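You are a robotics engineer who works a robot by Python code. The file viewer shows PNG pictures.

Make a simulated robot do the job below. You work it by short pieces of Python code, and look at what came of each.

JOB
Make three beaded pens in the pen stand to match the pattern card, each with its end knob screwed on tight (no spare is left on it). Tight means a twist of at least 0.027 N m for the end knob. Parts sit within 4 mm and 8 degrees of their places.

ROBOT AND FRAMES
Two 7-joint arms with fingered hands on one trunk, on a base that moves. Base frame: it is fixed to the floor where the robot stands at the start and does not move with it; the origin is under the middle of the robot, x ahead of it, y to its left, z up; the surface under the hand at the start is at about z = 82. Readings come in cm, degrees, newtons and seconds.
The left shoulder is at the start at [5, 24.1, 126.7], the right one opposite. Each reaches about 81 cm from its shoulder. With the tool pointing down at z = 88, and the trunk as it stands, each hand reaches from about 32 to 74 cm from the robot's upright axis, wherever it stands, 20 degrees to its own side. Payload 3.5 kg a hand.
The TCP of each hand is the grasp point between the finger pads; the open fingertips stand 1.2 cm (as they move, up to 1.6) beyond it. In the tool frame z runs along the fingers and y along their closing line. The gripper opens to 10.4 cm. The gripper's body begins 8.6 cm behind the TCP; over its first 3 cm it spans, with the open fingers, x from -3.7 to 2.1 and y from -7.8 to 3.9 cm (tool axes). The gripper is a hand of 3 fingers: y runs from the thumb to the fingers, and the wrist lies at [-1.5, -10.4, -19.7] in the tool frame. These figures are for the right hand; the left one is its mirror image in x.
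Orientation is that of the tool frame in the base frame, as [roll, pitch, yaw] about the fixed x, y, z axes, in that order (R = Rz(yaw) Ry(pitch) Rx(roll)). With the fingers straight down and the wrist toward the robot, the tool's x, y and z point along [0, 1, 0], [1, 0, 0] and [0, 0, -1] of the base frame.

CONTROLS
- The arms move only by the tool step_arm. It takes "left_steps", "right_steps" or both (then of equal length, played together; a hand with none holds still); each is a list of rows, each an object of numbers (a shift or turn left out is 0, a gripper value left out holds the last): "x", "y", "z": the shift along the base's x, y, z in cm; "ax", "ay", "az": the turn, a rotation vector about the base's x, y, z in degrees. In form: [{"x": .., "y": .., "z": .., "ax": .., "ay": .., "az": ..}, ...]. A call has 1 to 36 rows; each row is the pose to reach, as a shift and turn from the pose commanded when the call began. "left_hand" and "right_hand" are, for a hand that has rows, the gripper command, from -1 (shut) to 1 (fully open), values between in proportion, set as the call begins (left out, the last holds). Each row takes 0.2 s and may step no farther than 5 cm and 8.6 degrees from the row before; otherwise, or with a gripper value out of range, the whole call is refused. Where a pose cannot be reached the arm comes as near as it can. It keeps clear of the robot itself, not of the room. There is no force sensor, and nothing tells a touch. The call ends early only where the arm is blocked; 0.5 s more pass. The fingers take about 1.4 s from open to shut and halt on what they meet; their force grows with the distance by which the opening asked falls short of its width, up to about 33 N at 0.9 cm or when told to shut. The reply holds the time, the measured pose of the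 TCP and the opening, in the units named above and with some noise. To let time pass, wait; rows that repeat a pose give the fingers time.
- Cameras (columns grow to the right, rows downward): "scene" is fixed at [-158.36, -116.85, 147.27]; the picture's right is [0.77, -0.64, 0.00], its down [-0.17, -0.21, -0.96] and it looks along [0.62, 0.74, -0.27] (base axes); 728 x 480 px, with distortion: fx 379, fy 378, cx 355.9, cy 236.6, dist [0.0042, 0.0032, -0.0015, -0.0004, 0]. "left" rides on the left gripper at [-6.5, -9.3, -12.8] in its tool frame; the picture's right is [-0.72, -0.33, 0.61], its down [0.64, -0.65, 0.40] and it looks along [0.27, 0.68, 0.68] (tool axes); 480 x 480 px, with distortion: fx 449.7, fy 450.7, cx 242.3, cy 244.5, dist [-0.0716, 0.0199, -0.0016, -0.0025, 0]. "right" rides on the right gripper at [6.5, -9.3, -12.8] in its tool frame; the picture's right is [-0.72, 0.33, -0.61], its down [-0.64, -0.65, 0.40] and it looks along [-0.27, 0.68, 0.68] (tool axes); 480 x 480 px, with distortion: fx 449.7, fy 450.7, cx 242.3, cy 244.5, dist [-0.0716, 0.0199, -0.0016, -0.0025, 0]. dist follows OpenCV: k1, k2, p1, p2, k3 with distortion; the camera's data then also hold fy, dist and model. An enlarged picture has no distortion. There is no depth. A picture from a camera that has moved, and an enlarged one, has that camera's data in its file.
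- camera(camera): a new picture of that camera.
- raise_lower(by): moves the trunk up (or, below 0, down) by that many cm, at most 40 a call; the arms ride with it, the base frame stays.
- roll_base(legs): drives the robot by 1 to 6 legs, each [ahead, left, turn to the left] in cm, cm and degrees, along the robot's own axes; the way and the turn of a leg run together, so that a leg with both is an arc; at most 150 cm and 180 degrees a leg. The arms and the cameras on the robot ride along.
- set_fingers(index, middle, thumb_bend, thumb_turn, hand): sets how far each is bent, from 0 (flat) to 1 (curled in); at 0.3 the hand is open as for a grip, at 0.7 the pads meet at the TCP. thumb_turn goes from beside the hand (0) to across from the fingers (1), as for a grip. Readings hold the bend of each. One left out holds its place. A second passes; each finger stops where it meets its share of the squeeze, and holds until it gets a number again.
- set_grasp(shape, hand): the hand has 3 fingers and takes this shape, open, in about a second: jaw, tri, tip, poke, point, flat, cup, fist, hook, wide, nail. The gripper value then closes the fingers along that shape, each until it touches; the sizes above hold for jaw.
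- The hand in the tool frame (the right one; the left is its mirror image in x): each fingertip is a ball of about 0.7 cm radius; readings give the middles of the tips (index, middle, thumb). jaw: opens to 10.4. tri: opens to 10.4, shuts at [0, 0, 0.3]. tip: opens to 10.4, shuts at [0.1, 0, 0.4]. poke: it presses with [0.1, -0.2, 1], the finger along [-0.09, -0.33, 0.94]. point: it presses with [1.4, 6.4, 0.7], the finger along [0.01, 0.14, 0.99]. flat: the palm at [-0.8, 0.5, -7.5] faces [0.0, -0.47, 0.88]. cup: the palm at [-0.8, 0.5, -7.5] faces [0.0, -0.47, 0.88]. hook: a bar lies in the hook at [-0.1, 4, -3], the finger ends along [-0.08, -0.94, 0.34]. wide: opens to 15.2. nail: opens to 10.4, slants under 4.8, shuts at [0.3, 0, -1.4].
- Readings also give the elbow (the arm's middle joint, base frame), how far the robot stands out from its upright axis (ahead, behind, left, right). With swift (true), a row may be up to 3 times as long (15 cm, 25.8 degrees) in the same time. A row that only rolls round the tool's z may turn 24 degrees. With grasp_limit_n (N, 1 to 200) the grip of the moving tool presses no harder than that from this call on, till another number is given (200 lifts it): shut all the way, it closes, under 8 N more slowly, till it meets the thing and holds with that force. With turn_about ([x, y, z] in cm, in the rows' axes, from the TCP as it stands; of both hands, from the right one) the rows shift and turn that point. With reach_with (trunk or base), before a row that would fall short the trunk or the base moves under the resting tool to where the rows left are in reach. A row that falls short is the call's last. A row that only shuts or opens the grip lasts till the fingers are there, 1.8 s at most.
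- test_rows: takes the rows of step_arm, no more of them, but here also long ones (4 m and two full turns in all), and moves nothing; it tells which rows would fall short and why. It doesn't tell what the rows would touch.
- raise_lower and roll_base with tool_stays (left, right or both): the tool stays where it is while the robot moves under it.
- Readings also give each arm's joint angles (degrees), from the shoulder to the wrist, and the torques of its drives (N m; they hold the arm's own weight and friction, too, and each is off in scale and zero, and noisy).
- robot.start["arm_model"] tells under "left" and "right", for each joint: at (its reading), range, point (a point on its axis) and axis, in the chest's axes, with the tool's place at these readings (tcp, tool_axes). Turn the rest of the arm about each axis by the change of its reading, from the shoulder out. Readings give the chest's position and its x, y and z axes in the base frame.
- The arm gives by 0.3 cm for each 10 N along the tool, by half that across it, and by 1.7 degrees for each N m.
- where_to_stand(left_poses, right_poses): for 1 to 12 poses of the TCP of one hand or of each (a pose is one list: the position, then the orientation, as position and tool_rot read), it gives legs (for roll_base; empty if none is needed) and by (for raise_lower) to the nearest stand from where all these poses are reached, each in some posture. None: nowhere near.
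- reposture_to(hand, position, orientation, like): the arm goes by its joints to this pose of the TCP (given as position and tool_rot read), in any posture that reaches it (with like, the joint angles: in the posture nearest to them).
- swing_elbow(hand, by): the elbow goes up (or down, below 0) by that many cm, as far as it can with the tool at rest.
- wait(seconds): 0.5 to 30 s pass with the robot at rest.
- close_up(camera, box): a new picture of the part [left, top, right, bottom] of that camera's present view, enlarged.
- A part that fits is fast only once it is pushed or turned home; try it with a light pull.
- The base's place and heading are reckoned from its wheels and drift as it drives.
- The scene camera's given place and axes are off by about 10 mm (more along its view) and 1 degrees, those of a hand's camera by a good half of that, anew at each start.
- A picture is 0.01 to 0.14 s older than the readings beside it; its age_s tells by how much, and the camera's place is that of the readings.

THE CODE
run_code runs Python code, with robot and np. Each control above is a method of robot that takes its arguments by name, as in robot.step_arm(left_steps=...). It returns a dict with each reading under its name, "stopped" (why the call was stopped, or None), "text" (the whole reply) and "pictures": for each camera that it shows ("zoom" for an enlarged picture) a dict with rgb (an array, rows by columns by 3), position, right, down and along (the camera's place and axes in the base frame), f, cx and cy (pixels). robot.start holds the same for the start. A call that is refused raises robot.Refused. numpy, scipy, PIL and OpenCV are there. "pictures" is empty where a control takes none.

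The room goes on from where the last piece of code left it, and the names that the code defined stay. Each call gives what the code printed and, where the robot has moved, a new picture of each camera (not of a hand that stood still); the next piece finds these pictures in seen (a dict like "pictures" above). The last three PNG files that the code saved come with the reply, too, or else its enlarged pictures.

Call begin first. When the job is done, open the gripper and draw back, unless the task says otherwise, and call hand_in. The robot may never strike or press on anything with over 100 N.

Request:
begin()

```text
The code runs in /workdir/runs/start0.
clock: 0.0
left_position: [45.07, 26.35, 114.7]
left_tool_rot: [-180.0, -0.1, 89.9]
left_finger_gap: 10.37
left_shape: jaw
left_bend: [0.3, 0.3, 0.3, 0.97]
left_fingertips: [[-0.59, 5.79, 0.35], [1.09, 5.95, 0.38], [0.0, -5.85, 0.3]]
left_joint angles: [54.1, 42.6, -19.7, 127.7, 50.0, -115.0, 42.3]
left_joint torques: [10.02, 2.67, 3.19, 1.61, -0.48, 0.52, -0.01]
left_elbow: [23.93, 43.24, 114.05]
right_position: [47.1, -4.6, 104.16]
right_tool_rot: [179.9, 0.0, 90.0]
right_finger_gap: 10.37
right_shape: jaw
right_bend: [0.3, 0.3, 0.3, 0.97]
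right_fingertips: [[0.54, 5.77, 0.33], [-1.1, 5.88, 0.4], [0.05, -5.84, 0.16]]
right_joint angles: [41.7, -1.0, -36.8, 113.9, -0.9, -114.5, 36.4]
right_joint torques: [9.72, -2.98, 1.84, 3.94, -0.32, 0.59, 0.05]
right_elbow: [24.96, -21.57, 104.0]
trunk travel left (down, up): [-36.2, 39.2]
robot x, y, heading: [-0.13, 0.16, -0.1]
stands out: [54.6, 24.0, 51.3, 30.3]
chest position: [3.0, 0.05, 126.95]
chest axes: [[0.9966, 0.0, -0.0829], [0.0, 1.0, 0.0], [0.0829, 0.0, 0.9966]]
at 0 s; pictures: scene, right, left
```

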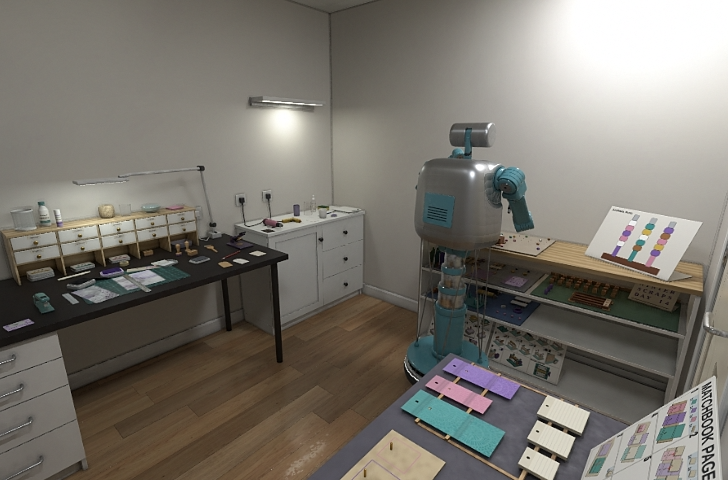

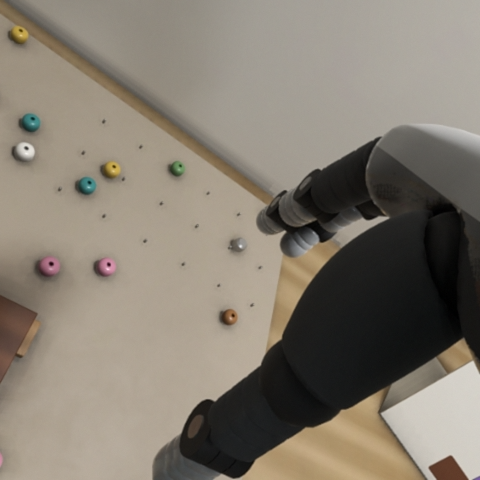

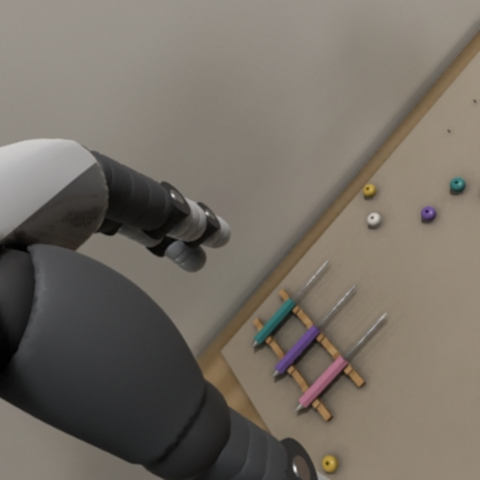

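```python
import cv2, json
from PIL import Image
print(robot.start.keys())
print(json.dumps(robot.start["arm_model"], default=lambda a: np.asarray(a).tolist()))
for k,p in robot.start['pictures'].items():
    print(k,{kk:vv for kk,vv in p.items() if kk!='rgb'})
r=robot.close_up(camera='scene', box=[580,190,710,300])
Image.fromarray(r['pictures']['zoom']['rgb']).save('card.png')
r=robot.close_up(camera='scene', box=[470,200,600,290])
Image.fromarray(r['pictures']['zoom']['rgb']).save('bench.png')
print(r['text'])
```

```text
dict_keys(['stopped', 'text', 'clock', 'left_position', 'left_tool_rot', 'left_finger_gap', 'left_shape', 'left_bend', 'left_fingertips', 'left_joint angles', 'left_joint torques', 'left_elbow', 'right_position', 'right_tool_rot', 'right_finger_gap', 'right_shape', 'right_bend', 'right_fingertips', 'right_joint angles', 'right_joint torques', 'right_elbow', 'trunk travel left (down, up)', 'robot x, y, heading', 'stands out', 'chest position', 'chest axes', 'pictures', 'arm_model'])
{"left": {"at": [54.14, 42.57, -19.69, 127.66, 50.02, -115.03, 42.29], "range": [[-66.0, 170.0], [-23.0, 147.0], [-147.0, 147.0], [2.0, 144.0], [-164.0, 164.0], [-115.0, 115.0], [-172.0, 172.0]], "point": [[2.0, 17.35, 0.0], [2.0, 24.05, 0.0], [7.4, 30.17, -3.9], [22.12, 43.74, -11.2], [26.71, 39.41, -4.29], [30.84, 27.87, 10.13], [34.51, 27.87, 6.03]], "axis": [[0.0, -1.0, 0.0], [0.5858, 0.0, 0.8104], [-0.5969, -0.6765, 0.4314], [0.3188, -0.6934, -0.6462], [-0.2183, 0.6097, -0.762], [-0.502, -0.7397, -0.4482], [-0.666, 0.0, 0.746]], "slides": [false, false, false, false, false, false, false], "tcp": [42.89, 26.36, -8.66], "tool_axes": [[0.0, 1.0, 0.0], [0.9966, 0.0, 0.083], [0.083, 0.0, -0.9966]]}, "right": {"at": [41.69, -1.0, -36.76, 113.93, -0.9, -114.47, 36.35], "range":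 [[-66.0, 170.0], [-23.0, 147.0], [-147.0, 147.0], [2.0, 144.0], [-164.0, 164.0], [-115.0, 115.0], [-172.0, 172.0]], "point": [[2.0, -17.35, 0.0], [2.0, -24.05, 0.0], [8.02, -23.89, -6.76], [23.75, -21.81, -20.97], [28.6, -16.26, -15.2], [33.73, -6.04, -0.11], [37.39, -6.03, -4.21]], "axis": [[0.0, -1.0, 0.0], [-0.7468, 0.0, -0.6651], [0.665, 0.0174, -0.7467], [0.4562, -0.801, 0.3876], [0.2708, 0.5399, 0.797], [0.4428, -0.805, 0.3948], [0.6658, 0.0002, -0.7462]], "slides": [false, false, false, false, false, false, false], "tcp": [45.77, -4.52, -18.9], "tool_axes": [[-0.0006, 1.0, -0.0002], [0.9966, 0.0007, 0.0827], [0.0827, -0.0002, -0.9966]]}}
scene {'position': array([-158.36, -116.85,  147.27]), 'right': array([ 0.7681, -0.6403,  0.    ]), 'down': array([-0.1745, -0.2093, -0.9622]), 'along': array([ 0.6161,  0.7391, -0.2725]), 'f': 379.0, 'cx': 355.9, 'cy': 236.6, 'fy': 378.0, 'dist': array([ 0.0042,  0.0032, -0.0015, -0.0004,  0.    ]), 'model': 'radial', 'age_s': 0.04}
right {'position': array([ 37.88,   2.07, 116.98]), 'right': array([ 0.3278, -0.7181,  0.6139]), 'down': array([-0.6514, -0.6425, -0.4036]), 'along': array([ 0.6843, -0.2675, -0.6784]), 'f': 449.7, 'cx': 242.3, 'cy': 244.5, 'fy': 450.7, 'dist': array([-0.0716,  0.0199, -0.0016, -0.0025,  0.    ]), 'model': 'radial', 'age_s': 0.055}
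left {'position': array([ 35.79,  19.89, 127.43]), 'right': array([-0.3254, -0.7196, -0.6134]), 'down': array([-0.6533,  0.6401, -0.4042]), 'along': array([ 0.6836,  0.2693, -0.6783]), 'f': 449.7, 'cx': 242.3, 'cy': 244.5, 'fy': 450.7, 'dist': array([-0.0716,  0.0199, -0.0016, -0.0025,  0.    ]), 'model': 'radial', 'age_s': 0.032}
5.30 times; it has an f, cx and cy of its own
at 0 s; pictures: card.png, bench.png
```

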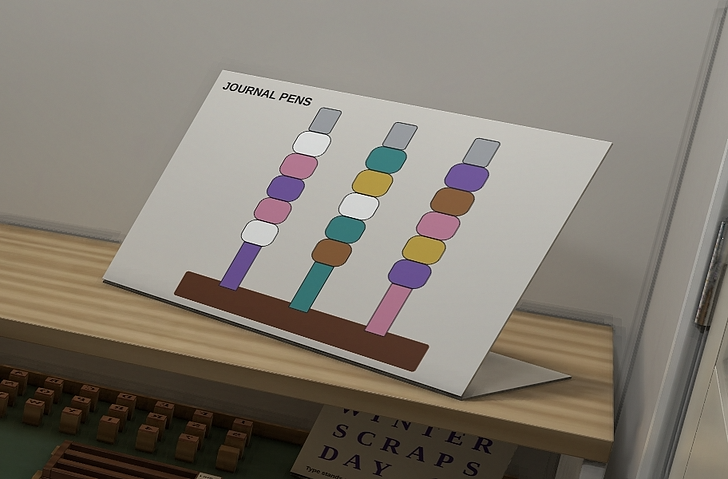

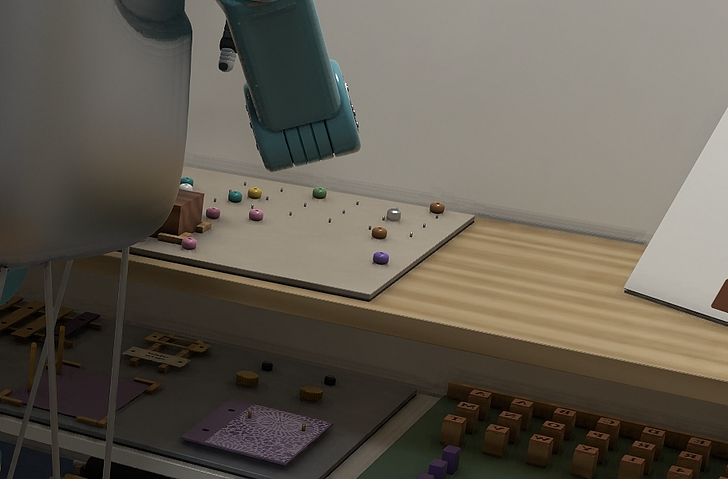

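```python
from scipy.spatial.transform import Rotation as Rot
np.set_printoptions(precision=2, suppress=True, linewidth=150)
S={'r':robot.start}
def upd(r):
    if 'left_position' in r: S['r']=r
    return r
def Rm(rpy): return Rot.from_euler('xyz',rpy,degrees=True).as_matrix()
def rpy(R): return Rot.from_matrix(R).as_euler('xyz',degrees=True)
def pose(h):
    r=S['r']; return np.array(r[h+'_position'],float), Rm(r[h+'_tool_rot'])
R0=np.array([[0,1,0],[1,0,0],[0,0,-1.]]).T
def rv(v): return Rot.from_rotvec(np.array(v,float),degrees=True).as_matrix()
def Rz(a): return rv([0,0,a])
def Ry(a): return rv([0,a,0])
def Rx(a): return rv([a,0,0])
CMD={h:pose(h) for h in ('left','right')}
def mkrows(p0,R_0,p1,R1,step=4.0,ang=7.5,nmin=1):
    d=np.array(p1,float)-p0
    w=Rot.from_matrix(R1@R_0.T).as_rotvec(degrees=True)
    n=int(max(nmin,np.ceil(np.linalg.norm(d)/step),np.ceil(np.linalg.norm(w)/ang)))
    return [dict(zip(['x','y','z','ax','ay','az'],map(float,np.r_[d,w]*(i+1)/n))) for i in range(n)]
def show(h=None):
    r=S['r']
    for hh in ([h] if h else ['left','right']):
        print(hh,r[hh+'_position'],r[hh+'_tool_rot'],'gap',r[hh+'_finger_gap'],'q',r[hh+'_joint angles'])
def test(h,p,R):
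    p0,R_0=pose(h)
    rows=mkrows(p0,R_0,p,R,step=10,ang=20)
    r=robot.test_rows(**{h+'_steps':rows})
    return r['text']
print(test('right',[47,-4.6,115],R0))
print(test('right',[47,-10,110],Ry(20)@R0))
print(test('left',[40,26,104],R0))
r=robot.close_up(camera='left', box=[230,220,440,430])
Image.fromarray(r['pictures']['zoom']['rgb']).save('a.png')
r=robot.close_up(camera='right', box=[0,80,280,360])
Image.fromarray(r['pictures']['zoom']['rgb']).save('b.png')
print({k:v for k,v in r['pictures']['zoom'].items() if k!='rgb'}, r['pictures']['zoom']['rgb'].shape, r.keys())
```

```text
every row is in reach
right fingertips at the last pose, as now bent (base frame): [[52.7, -3.9, 114.7], [52.8, -5.6, 114.6], [41.0, -4.5, 114.8]]
every row is in reach
right fingertips at the last pose, as now bent (base frame): [[52.3, -9.3, 107.8], [52.3, -11.0, 107.6], [41.3, -9.9, 111.9]]
every row is in reach
left fingertips at the last pose, as now bent (base frame): [[45.7, 25.4, 103.6], [45.8, 27.1, 103.5], [34.0, 26.0, 103.7]]
{'position': array([ 37.88,   2.07, 116.98]), 'right': array([ 0.33, -0.72,  0.61]), 'down': array([-0.65, -0.64, -0.4 ]), 'along': array([ 0.68, -0.27, -0.68]), 'f': 755.0, 'cx': 415.7, 'cy': 281.7, 'age_s': 0.055} (480, 480, 3) dict_keys(['stopped', 'text', '1.68 times; it has an f, cx and cy of its own', 'pictures'])
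at 0 s; pictures: scene, a.png, b.png
```

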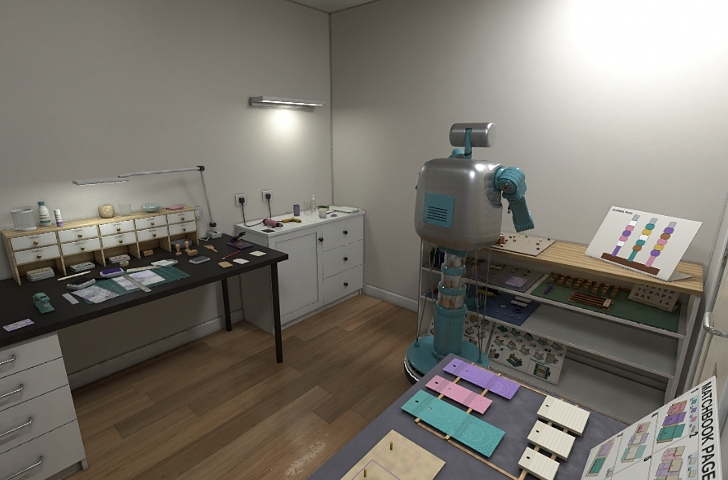

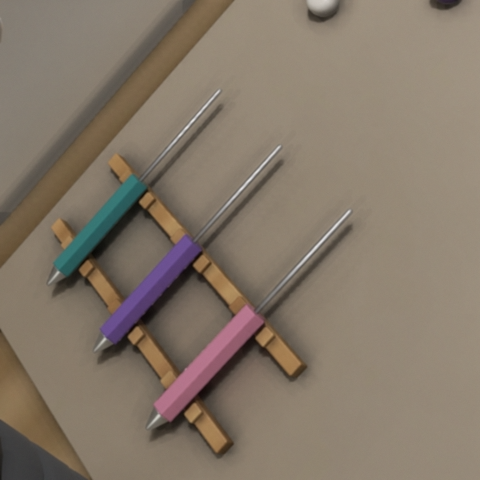

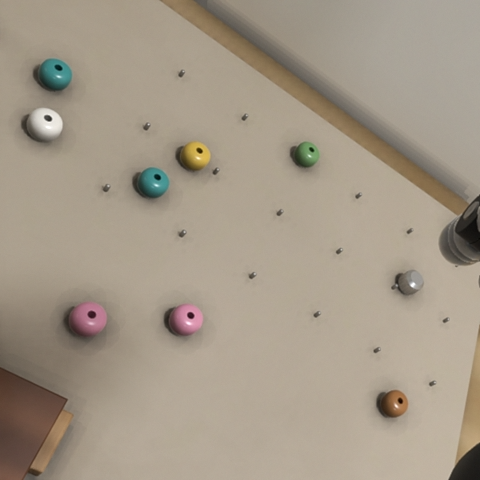

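```python
def Kof(p):
    return np.array([[p['f'],0,p['cx']],[0,p.get('fy',p['f']),p['cy']],[0,0,1.]]), np.array(p.get('dist',np.zeros(5)),float)
def camR(p):
    M=np.array([p['right'],p['down'],p['along']],float).T
    U,_,Vt=np.linalg.svd(M); return U@Vt
def ray(p,uv):
    K,D=Kof(p)
    n=cv2.undistortPoints(np.array(uv,float).reshape(1,1,2),K,D).ravel()
    d=camR(p)@np.r_[n,1]; return np.array(p['position'],float), d/np.linalg.norm(d)
def onz(p,uv,z):
    o,d=ray(p,uv); return o+d*(z-o[2])/d[2]
def proj(p,X):
    K,D=Kof(p); X=np.array(X,float).reshape(-1,3)
    Xc=(X-np.array(p['position']))@camR(p)
    uv,_=cv2.projectPoints(Xc,np.zeros(3),np.zeros(3),K,D)
    return uv.reshape(-1,2)
def ortho(p,xr=(25,75),yr=(-35,50),z=82,s=12):
    xs=np.arange(xr[1],xr[0],-1/s); ys=np.arange(yr[1],yr[0],-1/s)
    X,Y=np.meshgrid(xs,ys,indexing='ij')
    P=np.c_[X.ravel(),Y.ravel(),np.full(X.size,z)]
    Xc=(P-np.array(p['position']))@camR(p)
    K,D=Kof(p)
    x=Xc[:,0]/Xc[:,2]; y=Xc[:,1]/Xc[:,2]; r2=x*x+y*y
    k=1+D[0]*r2+D[1]*r2*r2
    u=K[0,0]*(x*k+2*D[2]*x*y+D[3]*(r2+2*x*x))+K[0,2]; v=K[1,1]*(y*k+D[2]*(r2+2*y*y)+2*D[3]*x*y)+K[1,2]
    bad=(Xc[:,2]<0)|(r2>1.2); u[bad]=-9; v[bad]=-9
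    im=cv2.remap(p['rgb'],u.reshape(X.shape).astype('f4'),v.reshape(X.shape).astype('f4'),cv2.INTER_LINEAR)
    im=im.copy()
    for x in range(int(np.ceil(xr[0]/5))*5,int(xr[1])+1,5):
        cv2.putText(im,str(x),(0,int((xr[1]-x)*s)+4),0,0.4,(255,0,0),1); cv2.line(im,(22,int((xr[1]-x)*s)),(30,int((xr[1]-x)*s)),(255,0,0),1)
    for y in range(int(np.ceil(yr[0]/5))*5,int(yr[1])+1,5):
        cv2.putText(im,str(y),(int((yr[1]-y)*s)-8,20),0,0.4,(255,0,0),1); cv2.line(im,(int((yr[1]-y)*s),0),(int((yr[1]-y)*s),8),(255,0,0),1)
    return im
def save(n,im): Image.fromarray(im).save(n)
P0=robot.start['pictures']
save('a.png',ortho(P0['left'])); save('b.png',ortho(P0['right']))
```

```text
at 0 s; pictures: a.png, b.png
```

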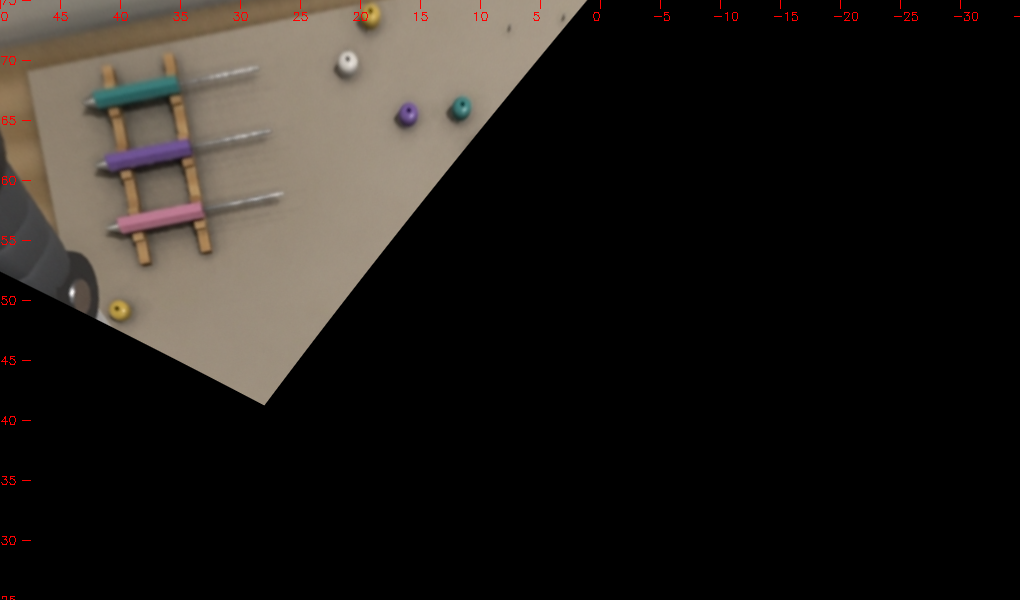

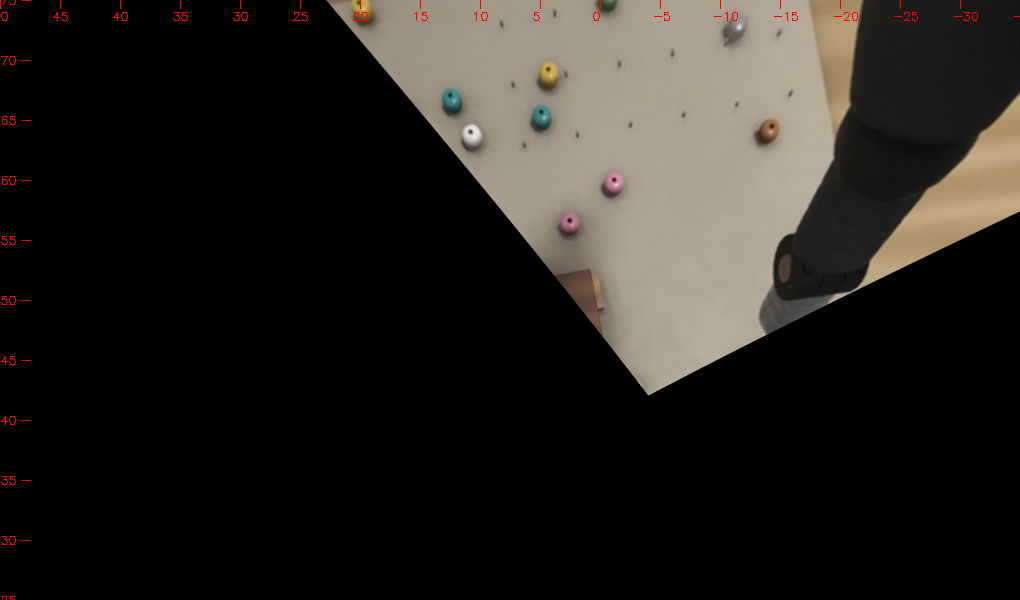

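```python
import time, datetime
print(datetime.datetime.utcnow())
PIC={}
def call(rows_by, hands={}, **kw):
    a={h+'_steps':rw for h,rw in rows_by.items()}
    for h,g in hands.items():
        if g is not None: a[h+'_hand']=float(g)
    r=upd(robot.step_arm(**a,**kw))
    for k,v in r['pictures'].items(): PIC[k]=v
    return r
def sync(h=None):
    for hh in ([h] if h else ['left','right']): CMD[hh]=pose(hh)
def err(h):
    p,R=pose(h); return p-CMD[h][0], Rot.from_matrix(R@CMD[h][1].T).as_rotvec(degrees=True)
def row_of(h,p,R):
    p0,R_0=CMD[h]
    return dict(zip(['x','y','z','ax','ay','az'],map(float,np.r_[np.array(p)-p0,Rot.from_matrix(R@R_0.T).as_rotvec(degrees=True)])))
class Stop(Exception): pass
def move(h,p=None,R=None,g=None,step=4.0,ang=7.5,nmin=1,hold=0,quiet=False,strict=True,**kw):
    p0,R_0=CMD[h]
    p=p0 if p is None else np.array(p,float); R=R_0 if R is None else R
    d=p-p0; w=Rot.from_matrix(R@R_0.T).as_rotvec(degrees=True)
    n=int(max(nmin,np.ceil(np.linalg.norm(d)/step-1e-6),np.ceil(np.linalg.norm(w)/ang-1e-6)))
    ps=[(p0+d*(i+1)/n, rv(w*(i+1)/n)@R_0) for i in range(n)]+[(p,R)]*hold
    return path(h,ps,g=g,quiet=quiet,strict=strict,**kw)
def path(h,ps,g=None,quiet=False,strict=True,**kw):
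    for i in range(0,len(ps),36):
        ch=ps[i:i+36]
        r=call({h:[row_of(h,*q) for q in ch]},{h:g},**kw)
        CMD[h]=(np.array(ch[-1][0],float),ch[-1][1])
        e,ew=err(h)
        if r['stopped'] or 'short' in r['text']:
            print('STOPPED',r['stopped'],[l for l in r['text'].split('\n') if not l.startswith(('left_','right_','chest','trunk t','robot x','stands'))],e,ew)
            sync(h)
            if strict: raise Stop()
            return r
    if not quiet: print(h,'at',pose(h)[0],'err',e,ew,'gap',r[h+'_finger_gap'],'q',r[h+'_joint angles'])
    return r
def cam(c):
    r=robot.camera(camera=c); PIC[c]=r['pictures'][c]; return PIC[c]
r=move('right',[47,-2,116],Ry(25)@R0)
print(r['text'])
save('a.png',ortho(PIC['right']))
```

```text
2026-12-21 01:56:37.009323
right at [ 46.98  -1.68 116.  ] err [-0.02  0.32  0.  ] [-0.   0.3  0.1] gap 10.38 q [88.4, 7.0, -57.6, 82.7, 65.9, -115.6, 64.7]
clock: 1.8
left_position: [45.06, 26.34, 114.72]
left_tool_rot: [-180.0, -0.1, 89.9]
left_finger_gap: 10.37
left_shape: jaw
left_bend: [0.3, 0.3, 0.3, 0.97]
left_fingertips: [[-0.59, 5.79, 0.35], [1.09, 5.95, 0.38], [0.0, -5.85, 0.3]]
left_joint angles: [54.3, 42.5, -19.7, 127.7, 50.1, -115.2, 42.3]
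left_joint torques: [9.75, 2.12, 3.42, 1.44, -0.48, 0.53, 0.01]
left_elbow: [23.93, 43.24, 114.05]
right_position: [46.98, -1.68, 116.0]
right_tool_rot: [-154.7, 0.0, 90.1]
right_finger_gap: 10.38
right_shape: jaw
right_bend: [0.3, 0.3, 0.3, 0.97]
right_fingertips: [[0.54, 5.77, 0.33], [-1.1, 5.88, 0.4], [0.05, -5.84, 0.16]]
right_joint angles: [88.4, 7.0, -57.6, 82.7, 65.9, -115.6, 64.7]
right_joint torques: [13.05, -0.1, 4.78, 1.77, -0.31, 0.3, 0.07]
right_elbow: [35.18, -25.18, 124.8]
right joints allow a turn about the tool's z of: [70.0, -110.0]
trunk travel left (down, up): [-36.2, 39.2]
robot x, y, heading: [-0.13, 0.16, -0.1]
stands out: [55.6, 24.0, 51.3, 32.4]
chest position: [3.01, -0.05, 126.79]
chest axes: [[0.9965, 0.0, -0.0832], [0.0, 1.0, 0.0001], [0.0832, -0.0001, 0.9965]]
Traceback (most recent call last):
  File "code4", line 44, in <module>
    save('a.png',ortho(PIC['right']))
                       ~~~^^^^^^^^^
KeyError: 'right'
at 2 s; pictures: scene, right
```

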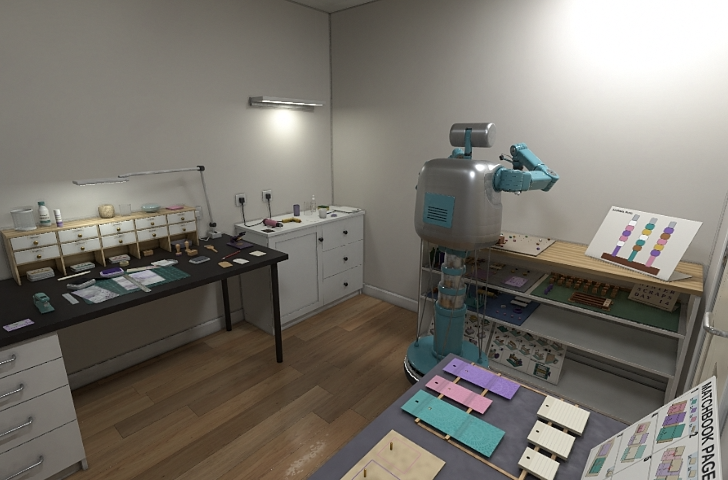

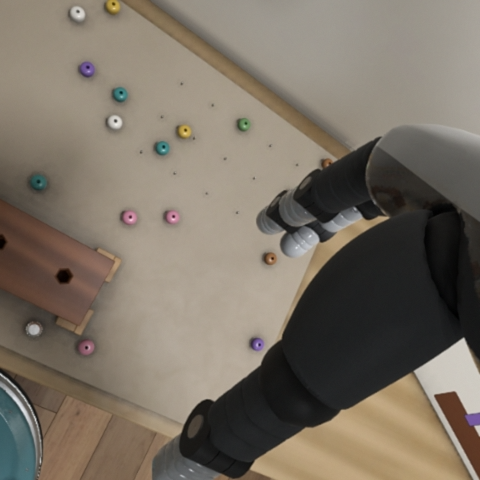

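```python
pr1=cam('right')
r=move('left',[45,20,116],Ry(25)@R0)
pl1=cam('left')
save('a.png',ortho(pr1,xr=(30,85),yr=(-25,55))); save('b.png',ortho(pl1,xr=(30,85),yr=(-25,55)))
```

```text
left at [ 44.95  20.1  115.93] err [-0.05  0.1  -0.07] [-0.  -0.1 -0.1] gap 10.37 q [84.0, 38.5, -52.5, 103.3, 76.6, -115.5, 55.9]
at 3 s; pictures: scene, left, a.png, b.png
```

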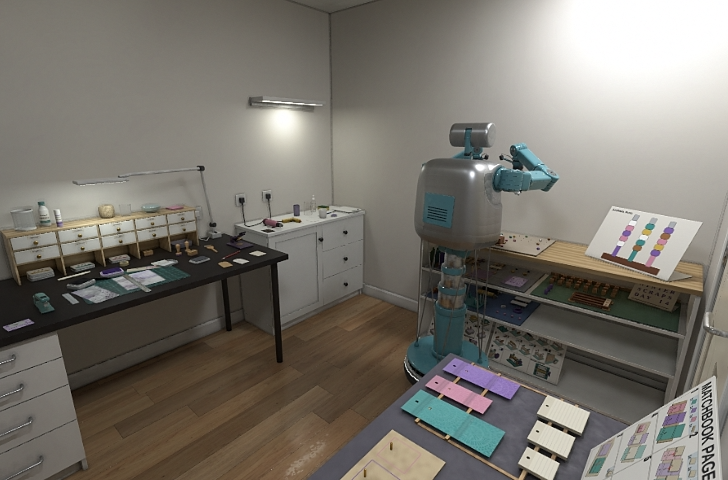

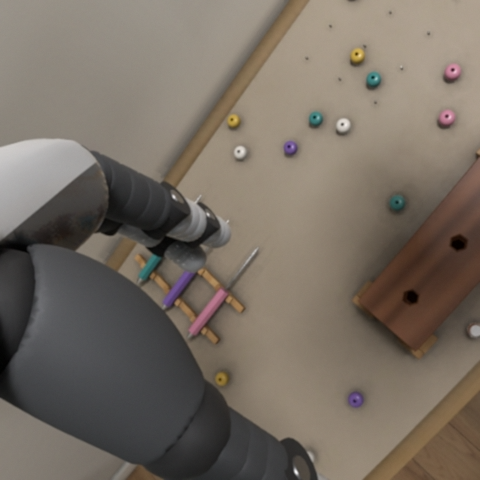

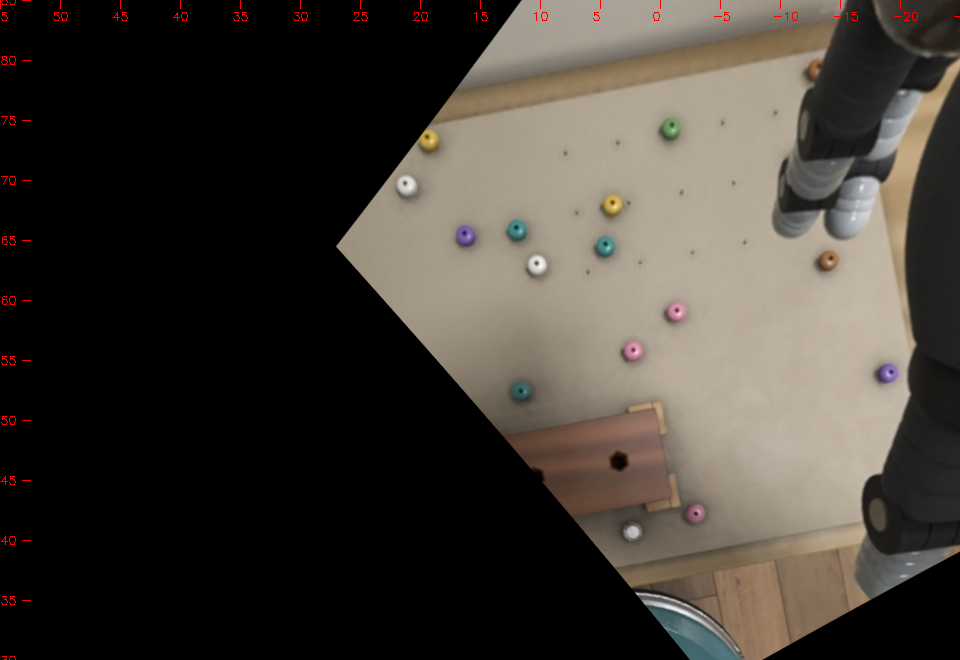

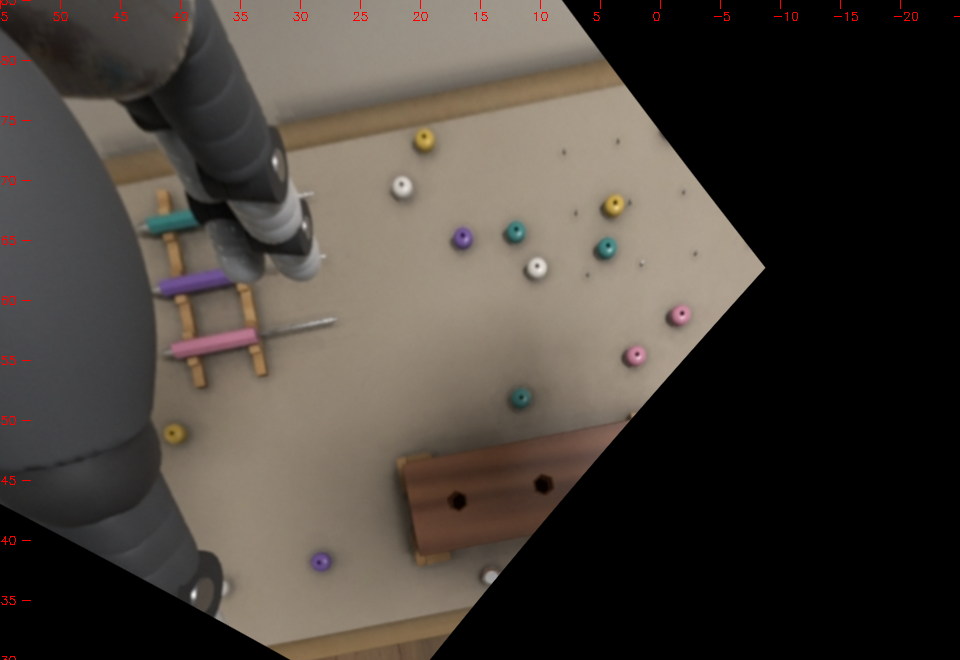

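```python
def zoom(c,uv,half=40):
    u,v=uv; W,H=(728,480) if c=='scene' else (480,480)
    u=min(max(u,half),W-half); v=min(max(v,half),H-half)
    r=robot.close_up(camera=c,box=[int(round(u-half)),int(round(v-half)),int(round(u-half))+int(2*half),int(round(v-half))+int(2*half)])
    return r['pictures']['zoom']
def tile(ims,nc=3):
    ims=list(ims)
    while len(ims)%nc: ims.append(np.zeros_like(ims[0]))
    return np.vstack([np.hstack(ims[i:i+nc]) for i in range(0,len(ims),nc)])
zs=[zoom('right',(50,320)),zoom('right',(70,275)),zoom('right',(150,215)),zoom('left',(215,290),60),zoom('left',(430,270)),zoom('left',(315,440))]
save('a.png',tile([z['rgb'] for z in zs]))
print([ (z['f'],z['cx'],z['cy']) for z in zs])
```

```text
[(2584.1, 1360.7, -201.5), (2616.1, 1252.4, 59.0), (2676.7, 791.3, 415.6), (1788.2, 349.0, 57.9), (2568.4, -852.3, 90.1), (2550.3, -183.4, -889.7)]
at 3 s; pictures: a.png
```

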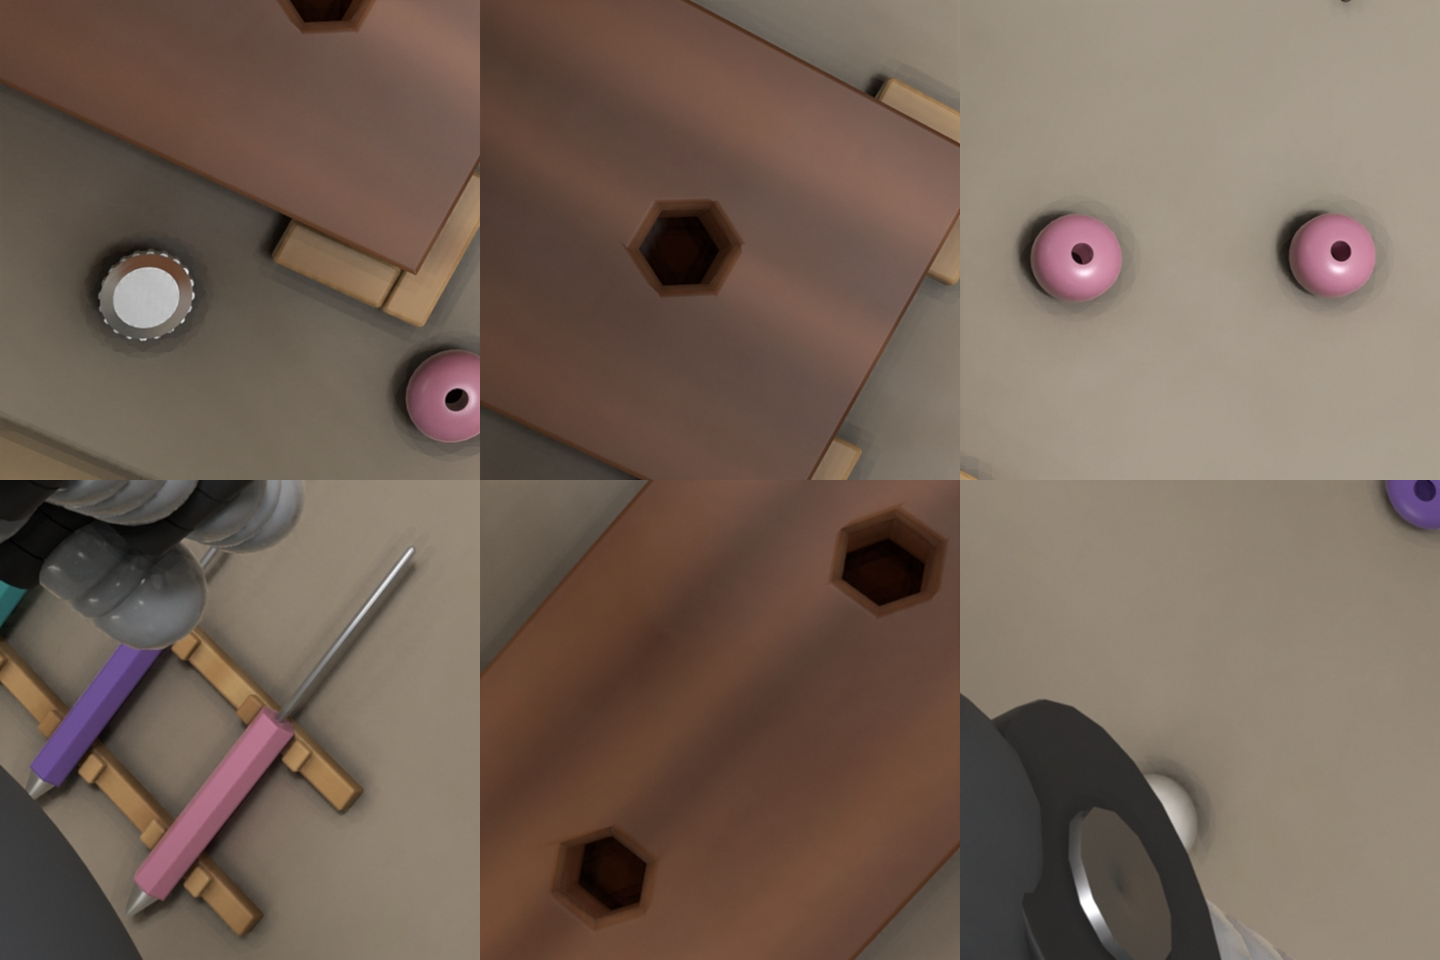

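```python
B={'y1':(73,19.5),'w1':(69.5,21.3),'p1':(65.2,16.3),'t1':(65.7,12),'w2':(62.8,10.3),'y2':(68,3.8),'t2':(64.4,4.5),'k1':(59,-1.5),'k2':(55.6,2.1),'t3':(52.2,11.5),'g':(74.3,-1),'b1':(79,-13),'b2':(63.3,-14),'p2':(54,-19),'k3':(42.3,-3),'y3':(49,40.5),'p3':(38.2,28.3),'w3':(36,36.5)}
B={k:np.r_[v,82.3] for k,v in B.items()}
def chroma(rgb):
    a=cv2.GaussianBlur(rgb.astype('f4'),(0,0),1.2)+6
    l=np.log(a); return np.dstack([l[...,0]-l[...,1],l[...,2]-l[...,1]])
def fit_ell(pts,it=4):
    pts=np.array(pts,'f4'); keep=np.ones(len(pts),bool)
    for i in range(it):
        e=cv2.fitEllipse(pts[keep])
        (cx,cy),(a,b),t=e; t=np.radians(t)
        d=pts-[cx,cy]; x=d[:,0]*np.cos(t)+d[:,1]*np.sin(t); y=-d[:,0]*np.sin(t)+d[:,1]*np.cos(t)
        res=(np.hypot(2*x/a,2*y/b)-1)*(a+b)/4
        s=max(1.48*np.median(np.abs(res)),0.4); keep=np.abs(res)<2.5*s
    return e,float(np.sqrt(np.mean(res[keep]**2))),keep.mean()
def det_bead(z,X,rad=0.85):
    uv=proj(z,X)[0]; dist=np.linalg.norm(np.array(X)-z['position']); rp=z['f']*rad/dist
    c=chroma(z['rgb']); bg=np.median(c.reshape(-1,2),0); d=np.linalg.norm(c-bg,axis=2)
    m=(d>0.22).astype('u1'); m=cv2.morphologyEx(m,cv2.MORPH_OPEN,np.ones((5,5),'u1'))
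    cs,_=cv2.findContours(m,cv2.RETR_EXTERNAL,cv2.CHAIN_APPROX_NONE)
    best=None
    for k in cs:
        A=cv2.contourArea(k)
        if not 0.5*np.pi*rp**2<A<1.7*np.pi*rp**2: continue
        dd=np.linalg.norm(k.reshape(-1,2).mean(0)-uv)
        if dd<2*rp and (best is None or dd<best[0]): best=(dd,k)
    if best is None: return None
    pts=best[1].reshape(-1,2)
    if pts.min()<2 or pts.max()>477: return None
    e,rms,fr=fit_ell(pts)
    return e,rms,fr
def zoom_at(c,p,X,half=40):
    uv=proj(p,X)[0]
    return zoom(c,uv,half)
pr=cam('right'); ims=[]
for k in ['p1','t1','y2','k1','g','b2','t3','k3','p2']:
    z=zoom_at('right',pr,B[k]); d=det_bead(z,B[k]); im=z['rgb'].copy()
    if d: cv2.ellipse(im,d[0],(255,0,0),1); print(k,np.array(d[0][0]),np.array(d[0][1]),round(d[1],2),round(d[2],2),onz(z,d[0][0],82.6))
    ims.append(im)
save('a.png',tile(ims))
```

```text
p1 [253.93 241.92] [85.01 96.27] 0.46 1.0 [65.2  16.09 82.6 ]
t1 [248.49 241.52] [82.27 90.  ] 0.4 1.0 [65.68 11.84 82.6 ]
y2 [227.34 240.95] [83.11 83.79] 0.36 0.98 [67.69  4.01 82.6 ]
k1 [229.42 231.12] [81.68 83.68] 0.31 1.0 [58.91 -1.25 82.6 ]
g [230.9  241.48] [74.43 77.98] 0.4 1.0 [74.03 -0.84 82.6 ]
b2 [233.76 239.37] [72.77 77.96] 0.59 1.0 [ 63.14 -13.81  82.6 ]
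t3 [231.9  227.82] [86.97 98.64] 0.36 1.0 [52.37 11.52 82.6 ]
k3 [236.12 234.57] [88.25 95.58] 0.32 1.0 [42.32 -2.8  82.6 ]
p2 [234.45 235.45] [77.84 81.08] 0.49 1.0 [ 53.85 -18.72  82.6 ]
at 3 s; pictures: a.png
```

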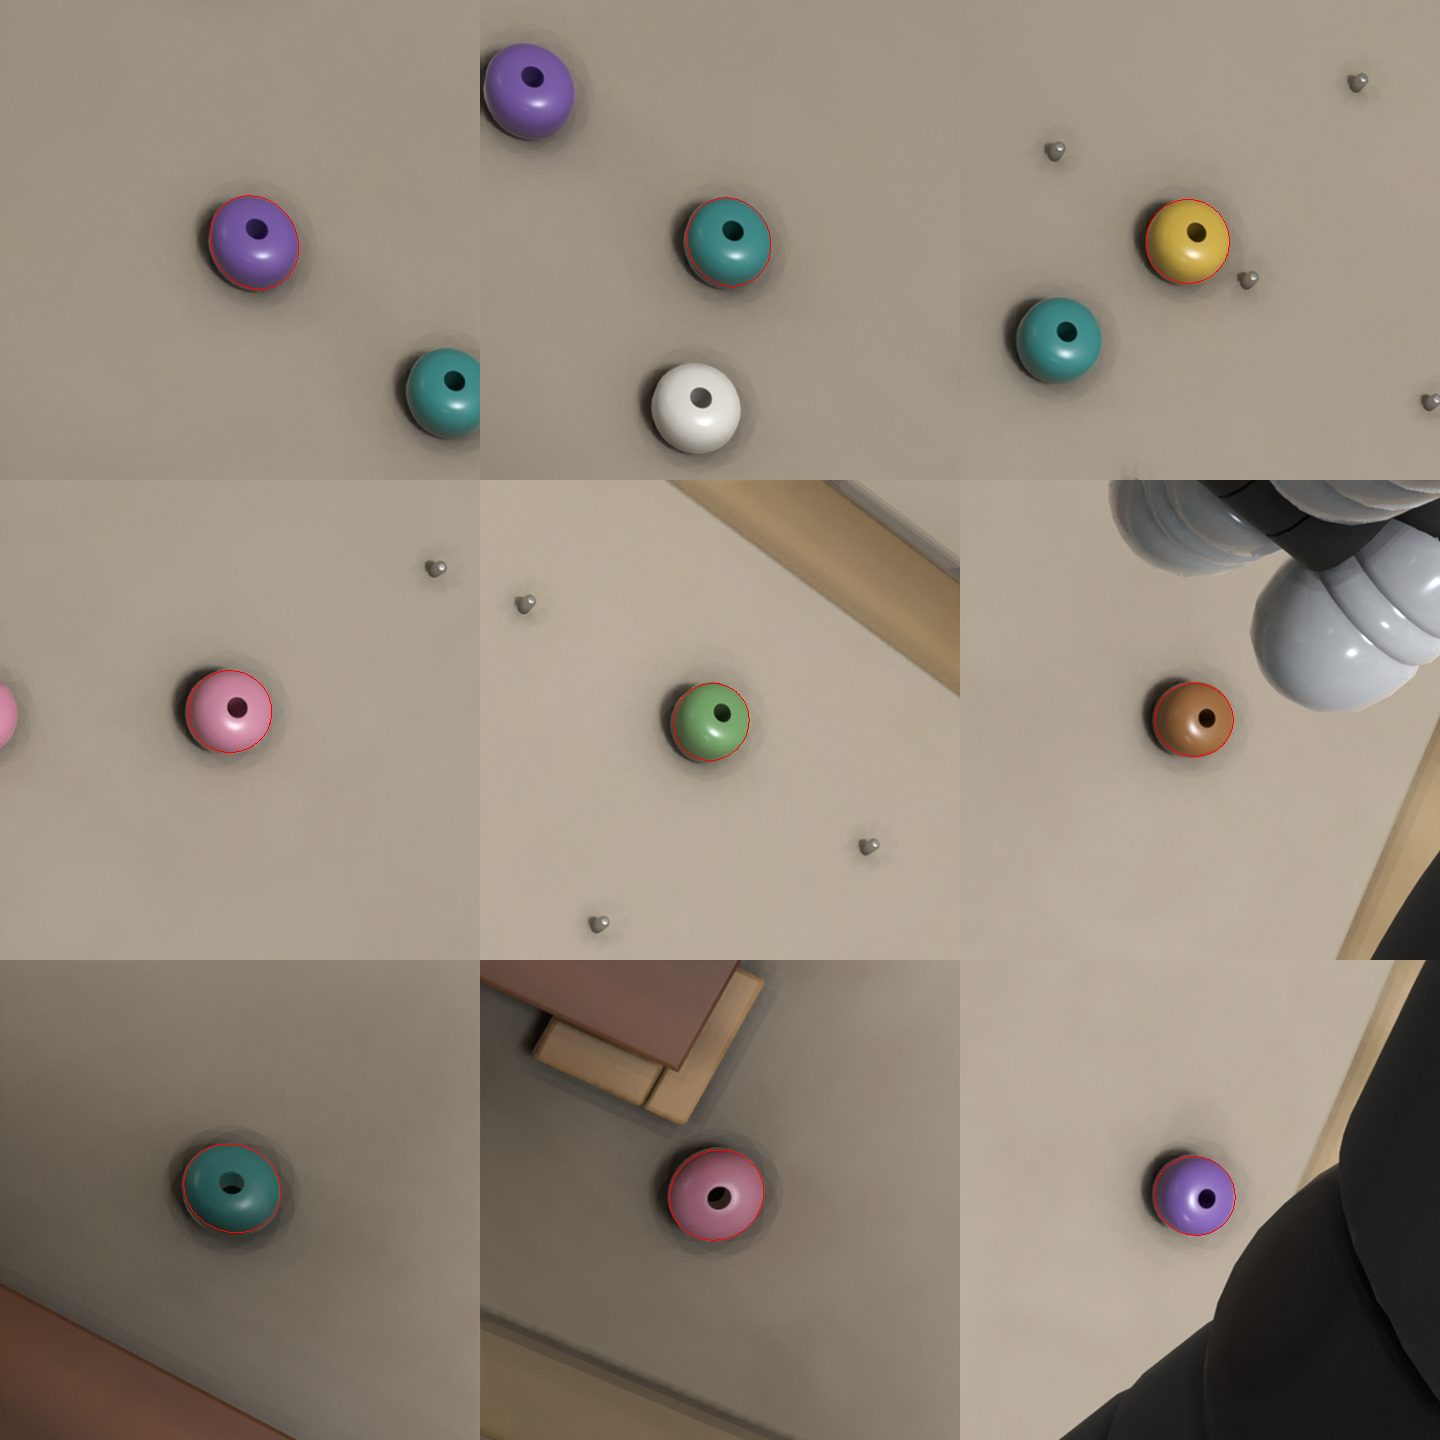

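```python
def det_hole(z,e,guess=None,rr=0.12):
    g=cv2.GaussianBlur(z['rgb'].astype('f4').max(2),(0,0),0.8)
    m=np.zeros(g.shape,'u1'); cv2.ellipse(m,(e[0],(e[1][0]*0.88,e[1][1]*0.88),e[2]),1,-1)
    D=max(e[1]); k=int(D*0.36)|1
    cl=cv2.morphologyEx(g,cv2.MORPH_CLOSE,cv2.getStructuringElement(cv2.MORPH_ELLIPSE,(k,k)))
    ratio=g/np.maximum(cl,1)
    mm=((ratio<0.68)&(m>0)).astype('u1')
    cs,_=cv2.findContours(mm,cv2.RETR_EXTERNAL,cv2.CHAIN_APPROX_NONE)
    cs=[c for c in cs if len(c)>15]
    if not cs: return None
    c=max(cs,key=cv2.contourArea)
    eh,rms,fr=fit_ell(c.reshape(-1,2))
    if not 0.18*D<max(eh[1])<0.32*D: return None
    return eh,rms,fr
def nrm(z,uv): return np.array([(uv[0]-z['cx'])/z['f'],(uv[1]-z['cy'])/z['f']])
CAMT={'right':(np.array([6.5,-9.3,-12.8]),np.array([-0.27,0.68,0.68])),'left':(np.array([-6.5,-9.3,-12.8]),np.array([0.27,0.68,0.68]))}
OBS=[]; VIEWS=[]
def hand_mask_ok(c,uv):
    u,v=uv
    if c=='left': u=484-u
    poly=np.array([(245,205),(380,115),(490,115),(490,490),(140,490),(150,440),(270,330),(275,260),(245,240)],'f4')
    return cv2.pointPolygonTest(poly,(float(u),float(v)),True)<-8
def observe(c,keys=None,dbg=None):
    p=cam(c); vid=len(VIEWS); VIEWS.append(dict(c=c,pos=[np.array(p['position'])],R=[camR(p)],tcp=pose(c),q=S['r'][c+'_joint angles']))
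    n=0
    for k in (keys or B):
        if k[0]=='w': continue
        X=B[k]
        if np.dot(X-p['position'],p['along'])<8: continue
        uv=proj(p,X)[0]
        if np.abs(np.array(nrm(p,uv))).max()>0.5 or np.hypot(*(((X-p['position'])@camR(p))[:2]/((X-p['position'])@camR(p))[2]))>0.75 or not hand_mask_ok(c,uv): continue
        z=zoom(c,uv,40); d=det_bead(z,X)
        VIEWS[-1]['pos'].append(np.array(z['position'])); VIEWS[-1]['R'].append(camR(z))
        if d is None or d[1]>1.2 or d[2]<0.8: continue
        hh=det_hole(z,d[0])
        OBS.append(dict(v=vid,k=k,c=nrm(z,d[0][0]),h=None if hh is None else nrm(z,hh[0][0]),size=np.array(d[0][1])/z['f'],hs=None if hh is None else np.array(hh[0][1])/z['f']))
        n+=1
        if dbg is not None:
            im=z['rgb'].copy(); cv2.ellipse(im,d[0],(255,0,0),1)
            if hh: cv2.ellipse(im,hh[0],(0,255,0),1)
            dbg.append(im)
    return n
def lookpose(c,X,R,dist):
    t,a=CAMT[c]; a=a/np.linalg.norm(a)
    return np.array(X)-R@a*dist-R@t
dbg=[]
print(observe('right',dbg=dbg), observe('left'))
print(np.std(VIEWS[0]['pos'],0)*10)
save('a.png',tile([cv2.resize(d[120:360,120:360],(240,240)) for d in dbg],5))
move('left',[42,40,112],R0)
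for R,X,d in [(Ry(10)@R0,(60,0,82),36),(Rz(30)@R0,(62,3,82),36),(Rz(-30)@R0,(60,-5,82),36),(Ry(-15)@R0,(62,0,82),42),(Rz(60)@Ry(10)@R0,(60,5,82),36),(Rx(20)@R0,(60,0,82),36),(Rx(-25)@R0,(60,-3,82),40)]:
    p=lookpose('right',X,R,d); print(p,test('right',p,R).split('\n')[0])
```

```text
9 9
[0. 0. 0.]
left at [ 41.79  39.87 112.08] err [-0.21 -0.13  0.08] [-0.2 -0.2 -0.3] gap 10.37 q [66.8, 92.3, -52.5, 125.0, 75.4, -66.3, 36.4]
[47.06  3.23 96.17] every row is in reach
[47.21 -1.81 93.71] every row is in reach
[48.44  5.4  93.71] every row is in reach
[39.28  4.85 92.26] every row is in reach
[50.73 -4.59 96.17] every row is in reach
[44.79 -0.97 94.11] every row is in reach
[42.07  7.01 93.26] every row is in reach
at 5 s; pictures: scene, left, a.png
```

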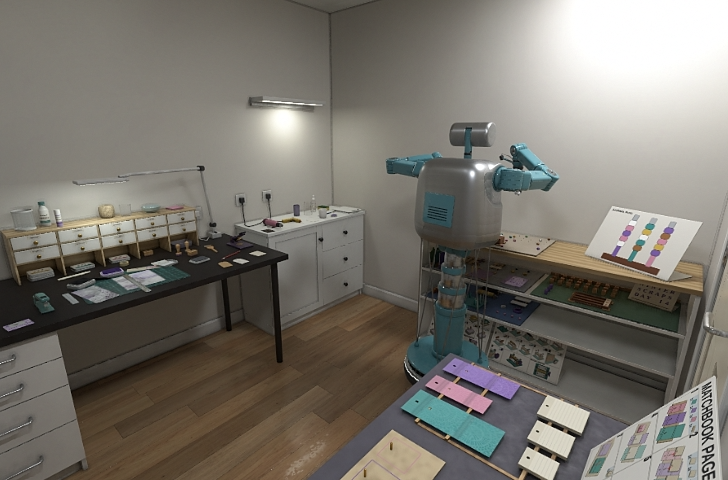

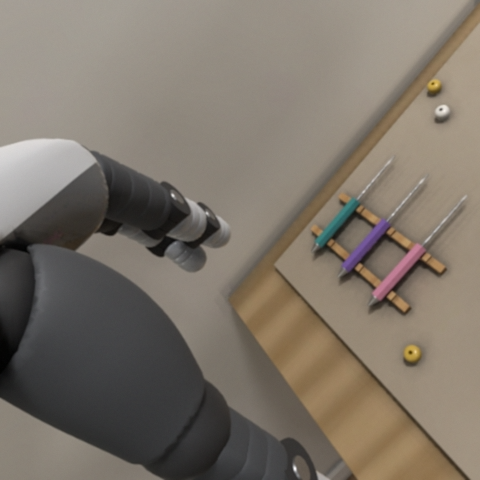

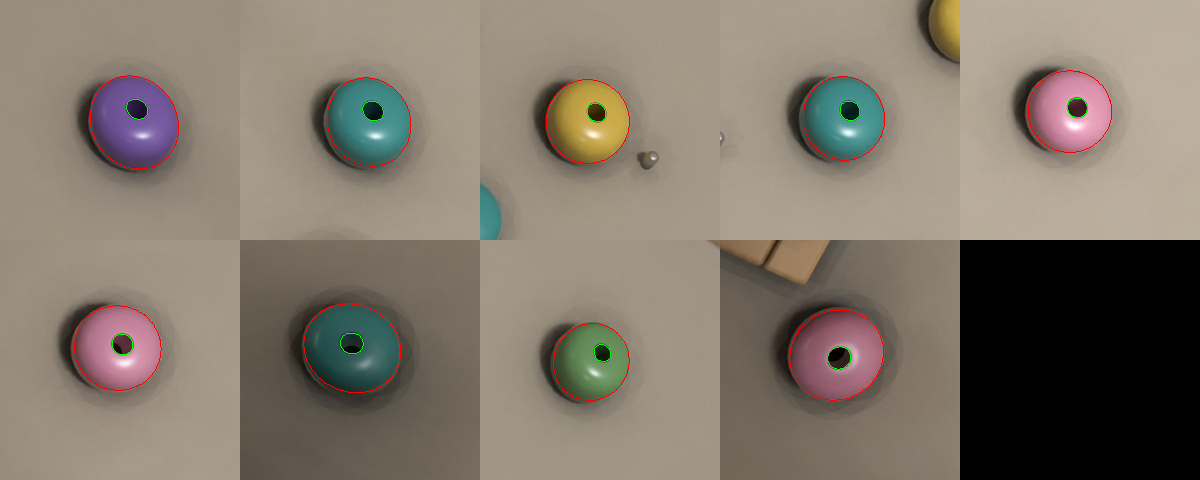

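```python
def settle(t=0.5): return upd(robot.wait(seconds=t))
for R,X,d in [(Ry(10)@R0,(60,0,82),37),(Rz(30)@R0,(62,3,82),39),(Rz(60)@Ry(10)@R0,(60,5,82),37),(Rx(20)@R0,(60,0,82),39),(Ry(-15)@R0,(62,0,82),48),(Rx(-25)@R0,(60,-3,82),44),(Rz(-30)@R0,(60,-5,82),40),(Ry(15)@R0,(60,-5,82),31)]:
    p=lookpose('right',X,R,d)
    move('right',p,R); settle(); print(observe('right'), err('right'))
```

```text
right at [46.09  3.76 96.89] err [-0.41  0.26 -0.07] [0.1 0.2 0.3] gap 10.38 q [80.2, 8.1, -88.9, 93.4, 49.0, -87.5, 85.6]
7 (array([-0.4 ,  0.23, -0.04]), array([0.1, 0.3, 0.3]))
right at [44.86 -2.   95.75] err [-0.18  0.12 -0.  ] [-0.07 -0.27  0.1 ] gap 10.38 q [79.3, 28.4, -94.8, 112.8, 39.4, -65.3, 64.6]
5 (array([-0.16,  0.13, -0.  ]), array([-0.04, -0.14,  0.  ]))
right at [50.18 -4.98 96.84] err [-0.04 -0.04 -0.12] [-0.17  0.1   0.  ] gap 10.38 q [87.6, 26.0, -95.9, 88.2, 82.0, -54.0, 3.8]
3 (array([-0.03, -0.02, -0.13]), array([-0.17,  0.1 ,  0.  ]))
right at [42.66 -0.86 96.33] err [-0.09  0.04  0.03] [ 0.2  -0.28 -0.1 ] gap 10.38 q [70.3, 30.7, -89.8, 121.7, 26.5, -75.0, 103.0]
5 (array([-0.07,  0.02, -0.  ]), array([ 0.1 , -0.28, -0.  ]))
STOPPED None ['clock: 14.9', "right hand out of reach, approached as far as the arm can: row 4 (row 4: the arm would meet the robot's body; short by 2.9 cm and 7.0 degrees)", "right joints allow a turn about the tool's z of: [60.0, -360.0]"] [ 2.22 -2.13  0.39] [5.29 3.81 0.38]
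Traceback (most recent call last):
  File "code9", line 5, in <module>
    move('right',p,R); settle(); print(observe('right'), err('right'))
    ~~~~^^^^^^^^^^^^^
  File "code4", line 26, in move
    return path(h,ps,g=g,quiet=quiet,strict=strict,**kw)
  File "code4", line 36, in path
    if strict: raise Stop()
               ^^^^^^^^^^^^
Stop
at 15 s; pictures: scene, right, 096_zoom.png, 097_zoom.png, 098_zoom.png
```

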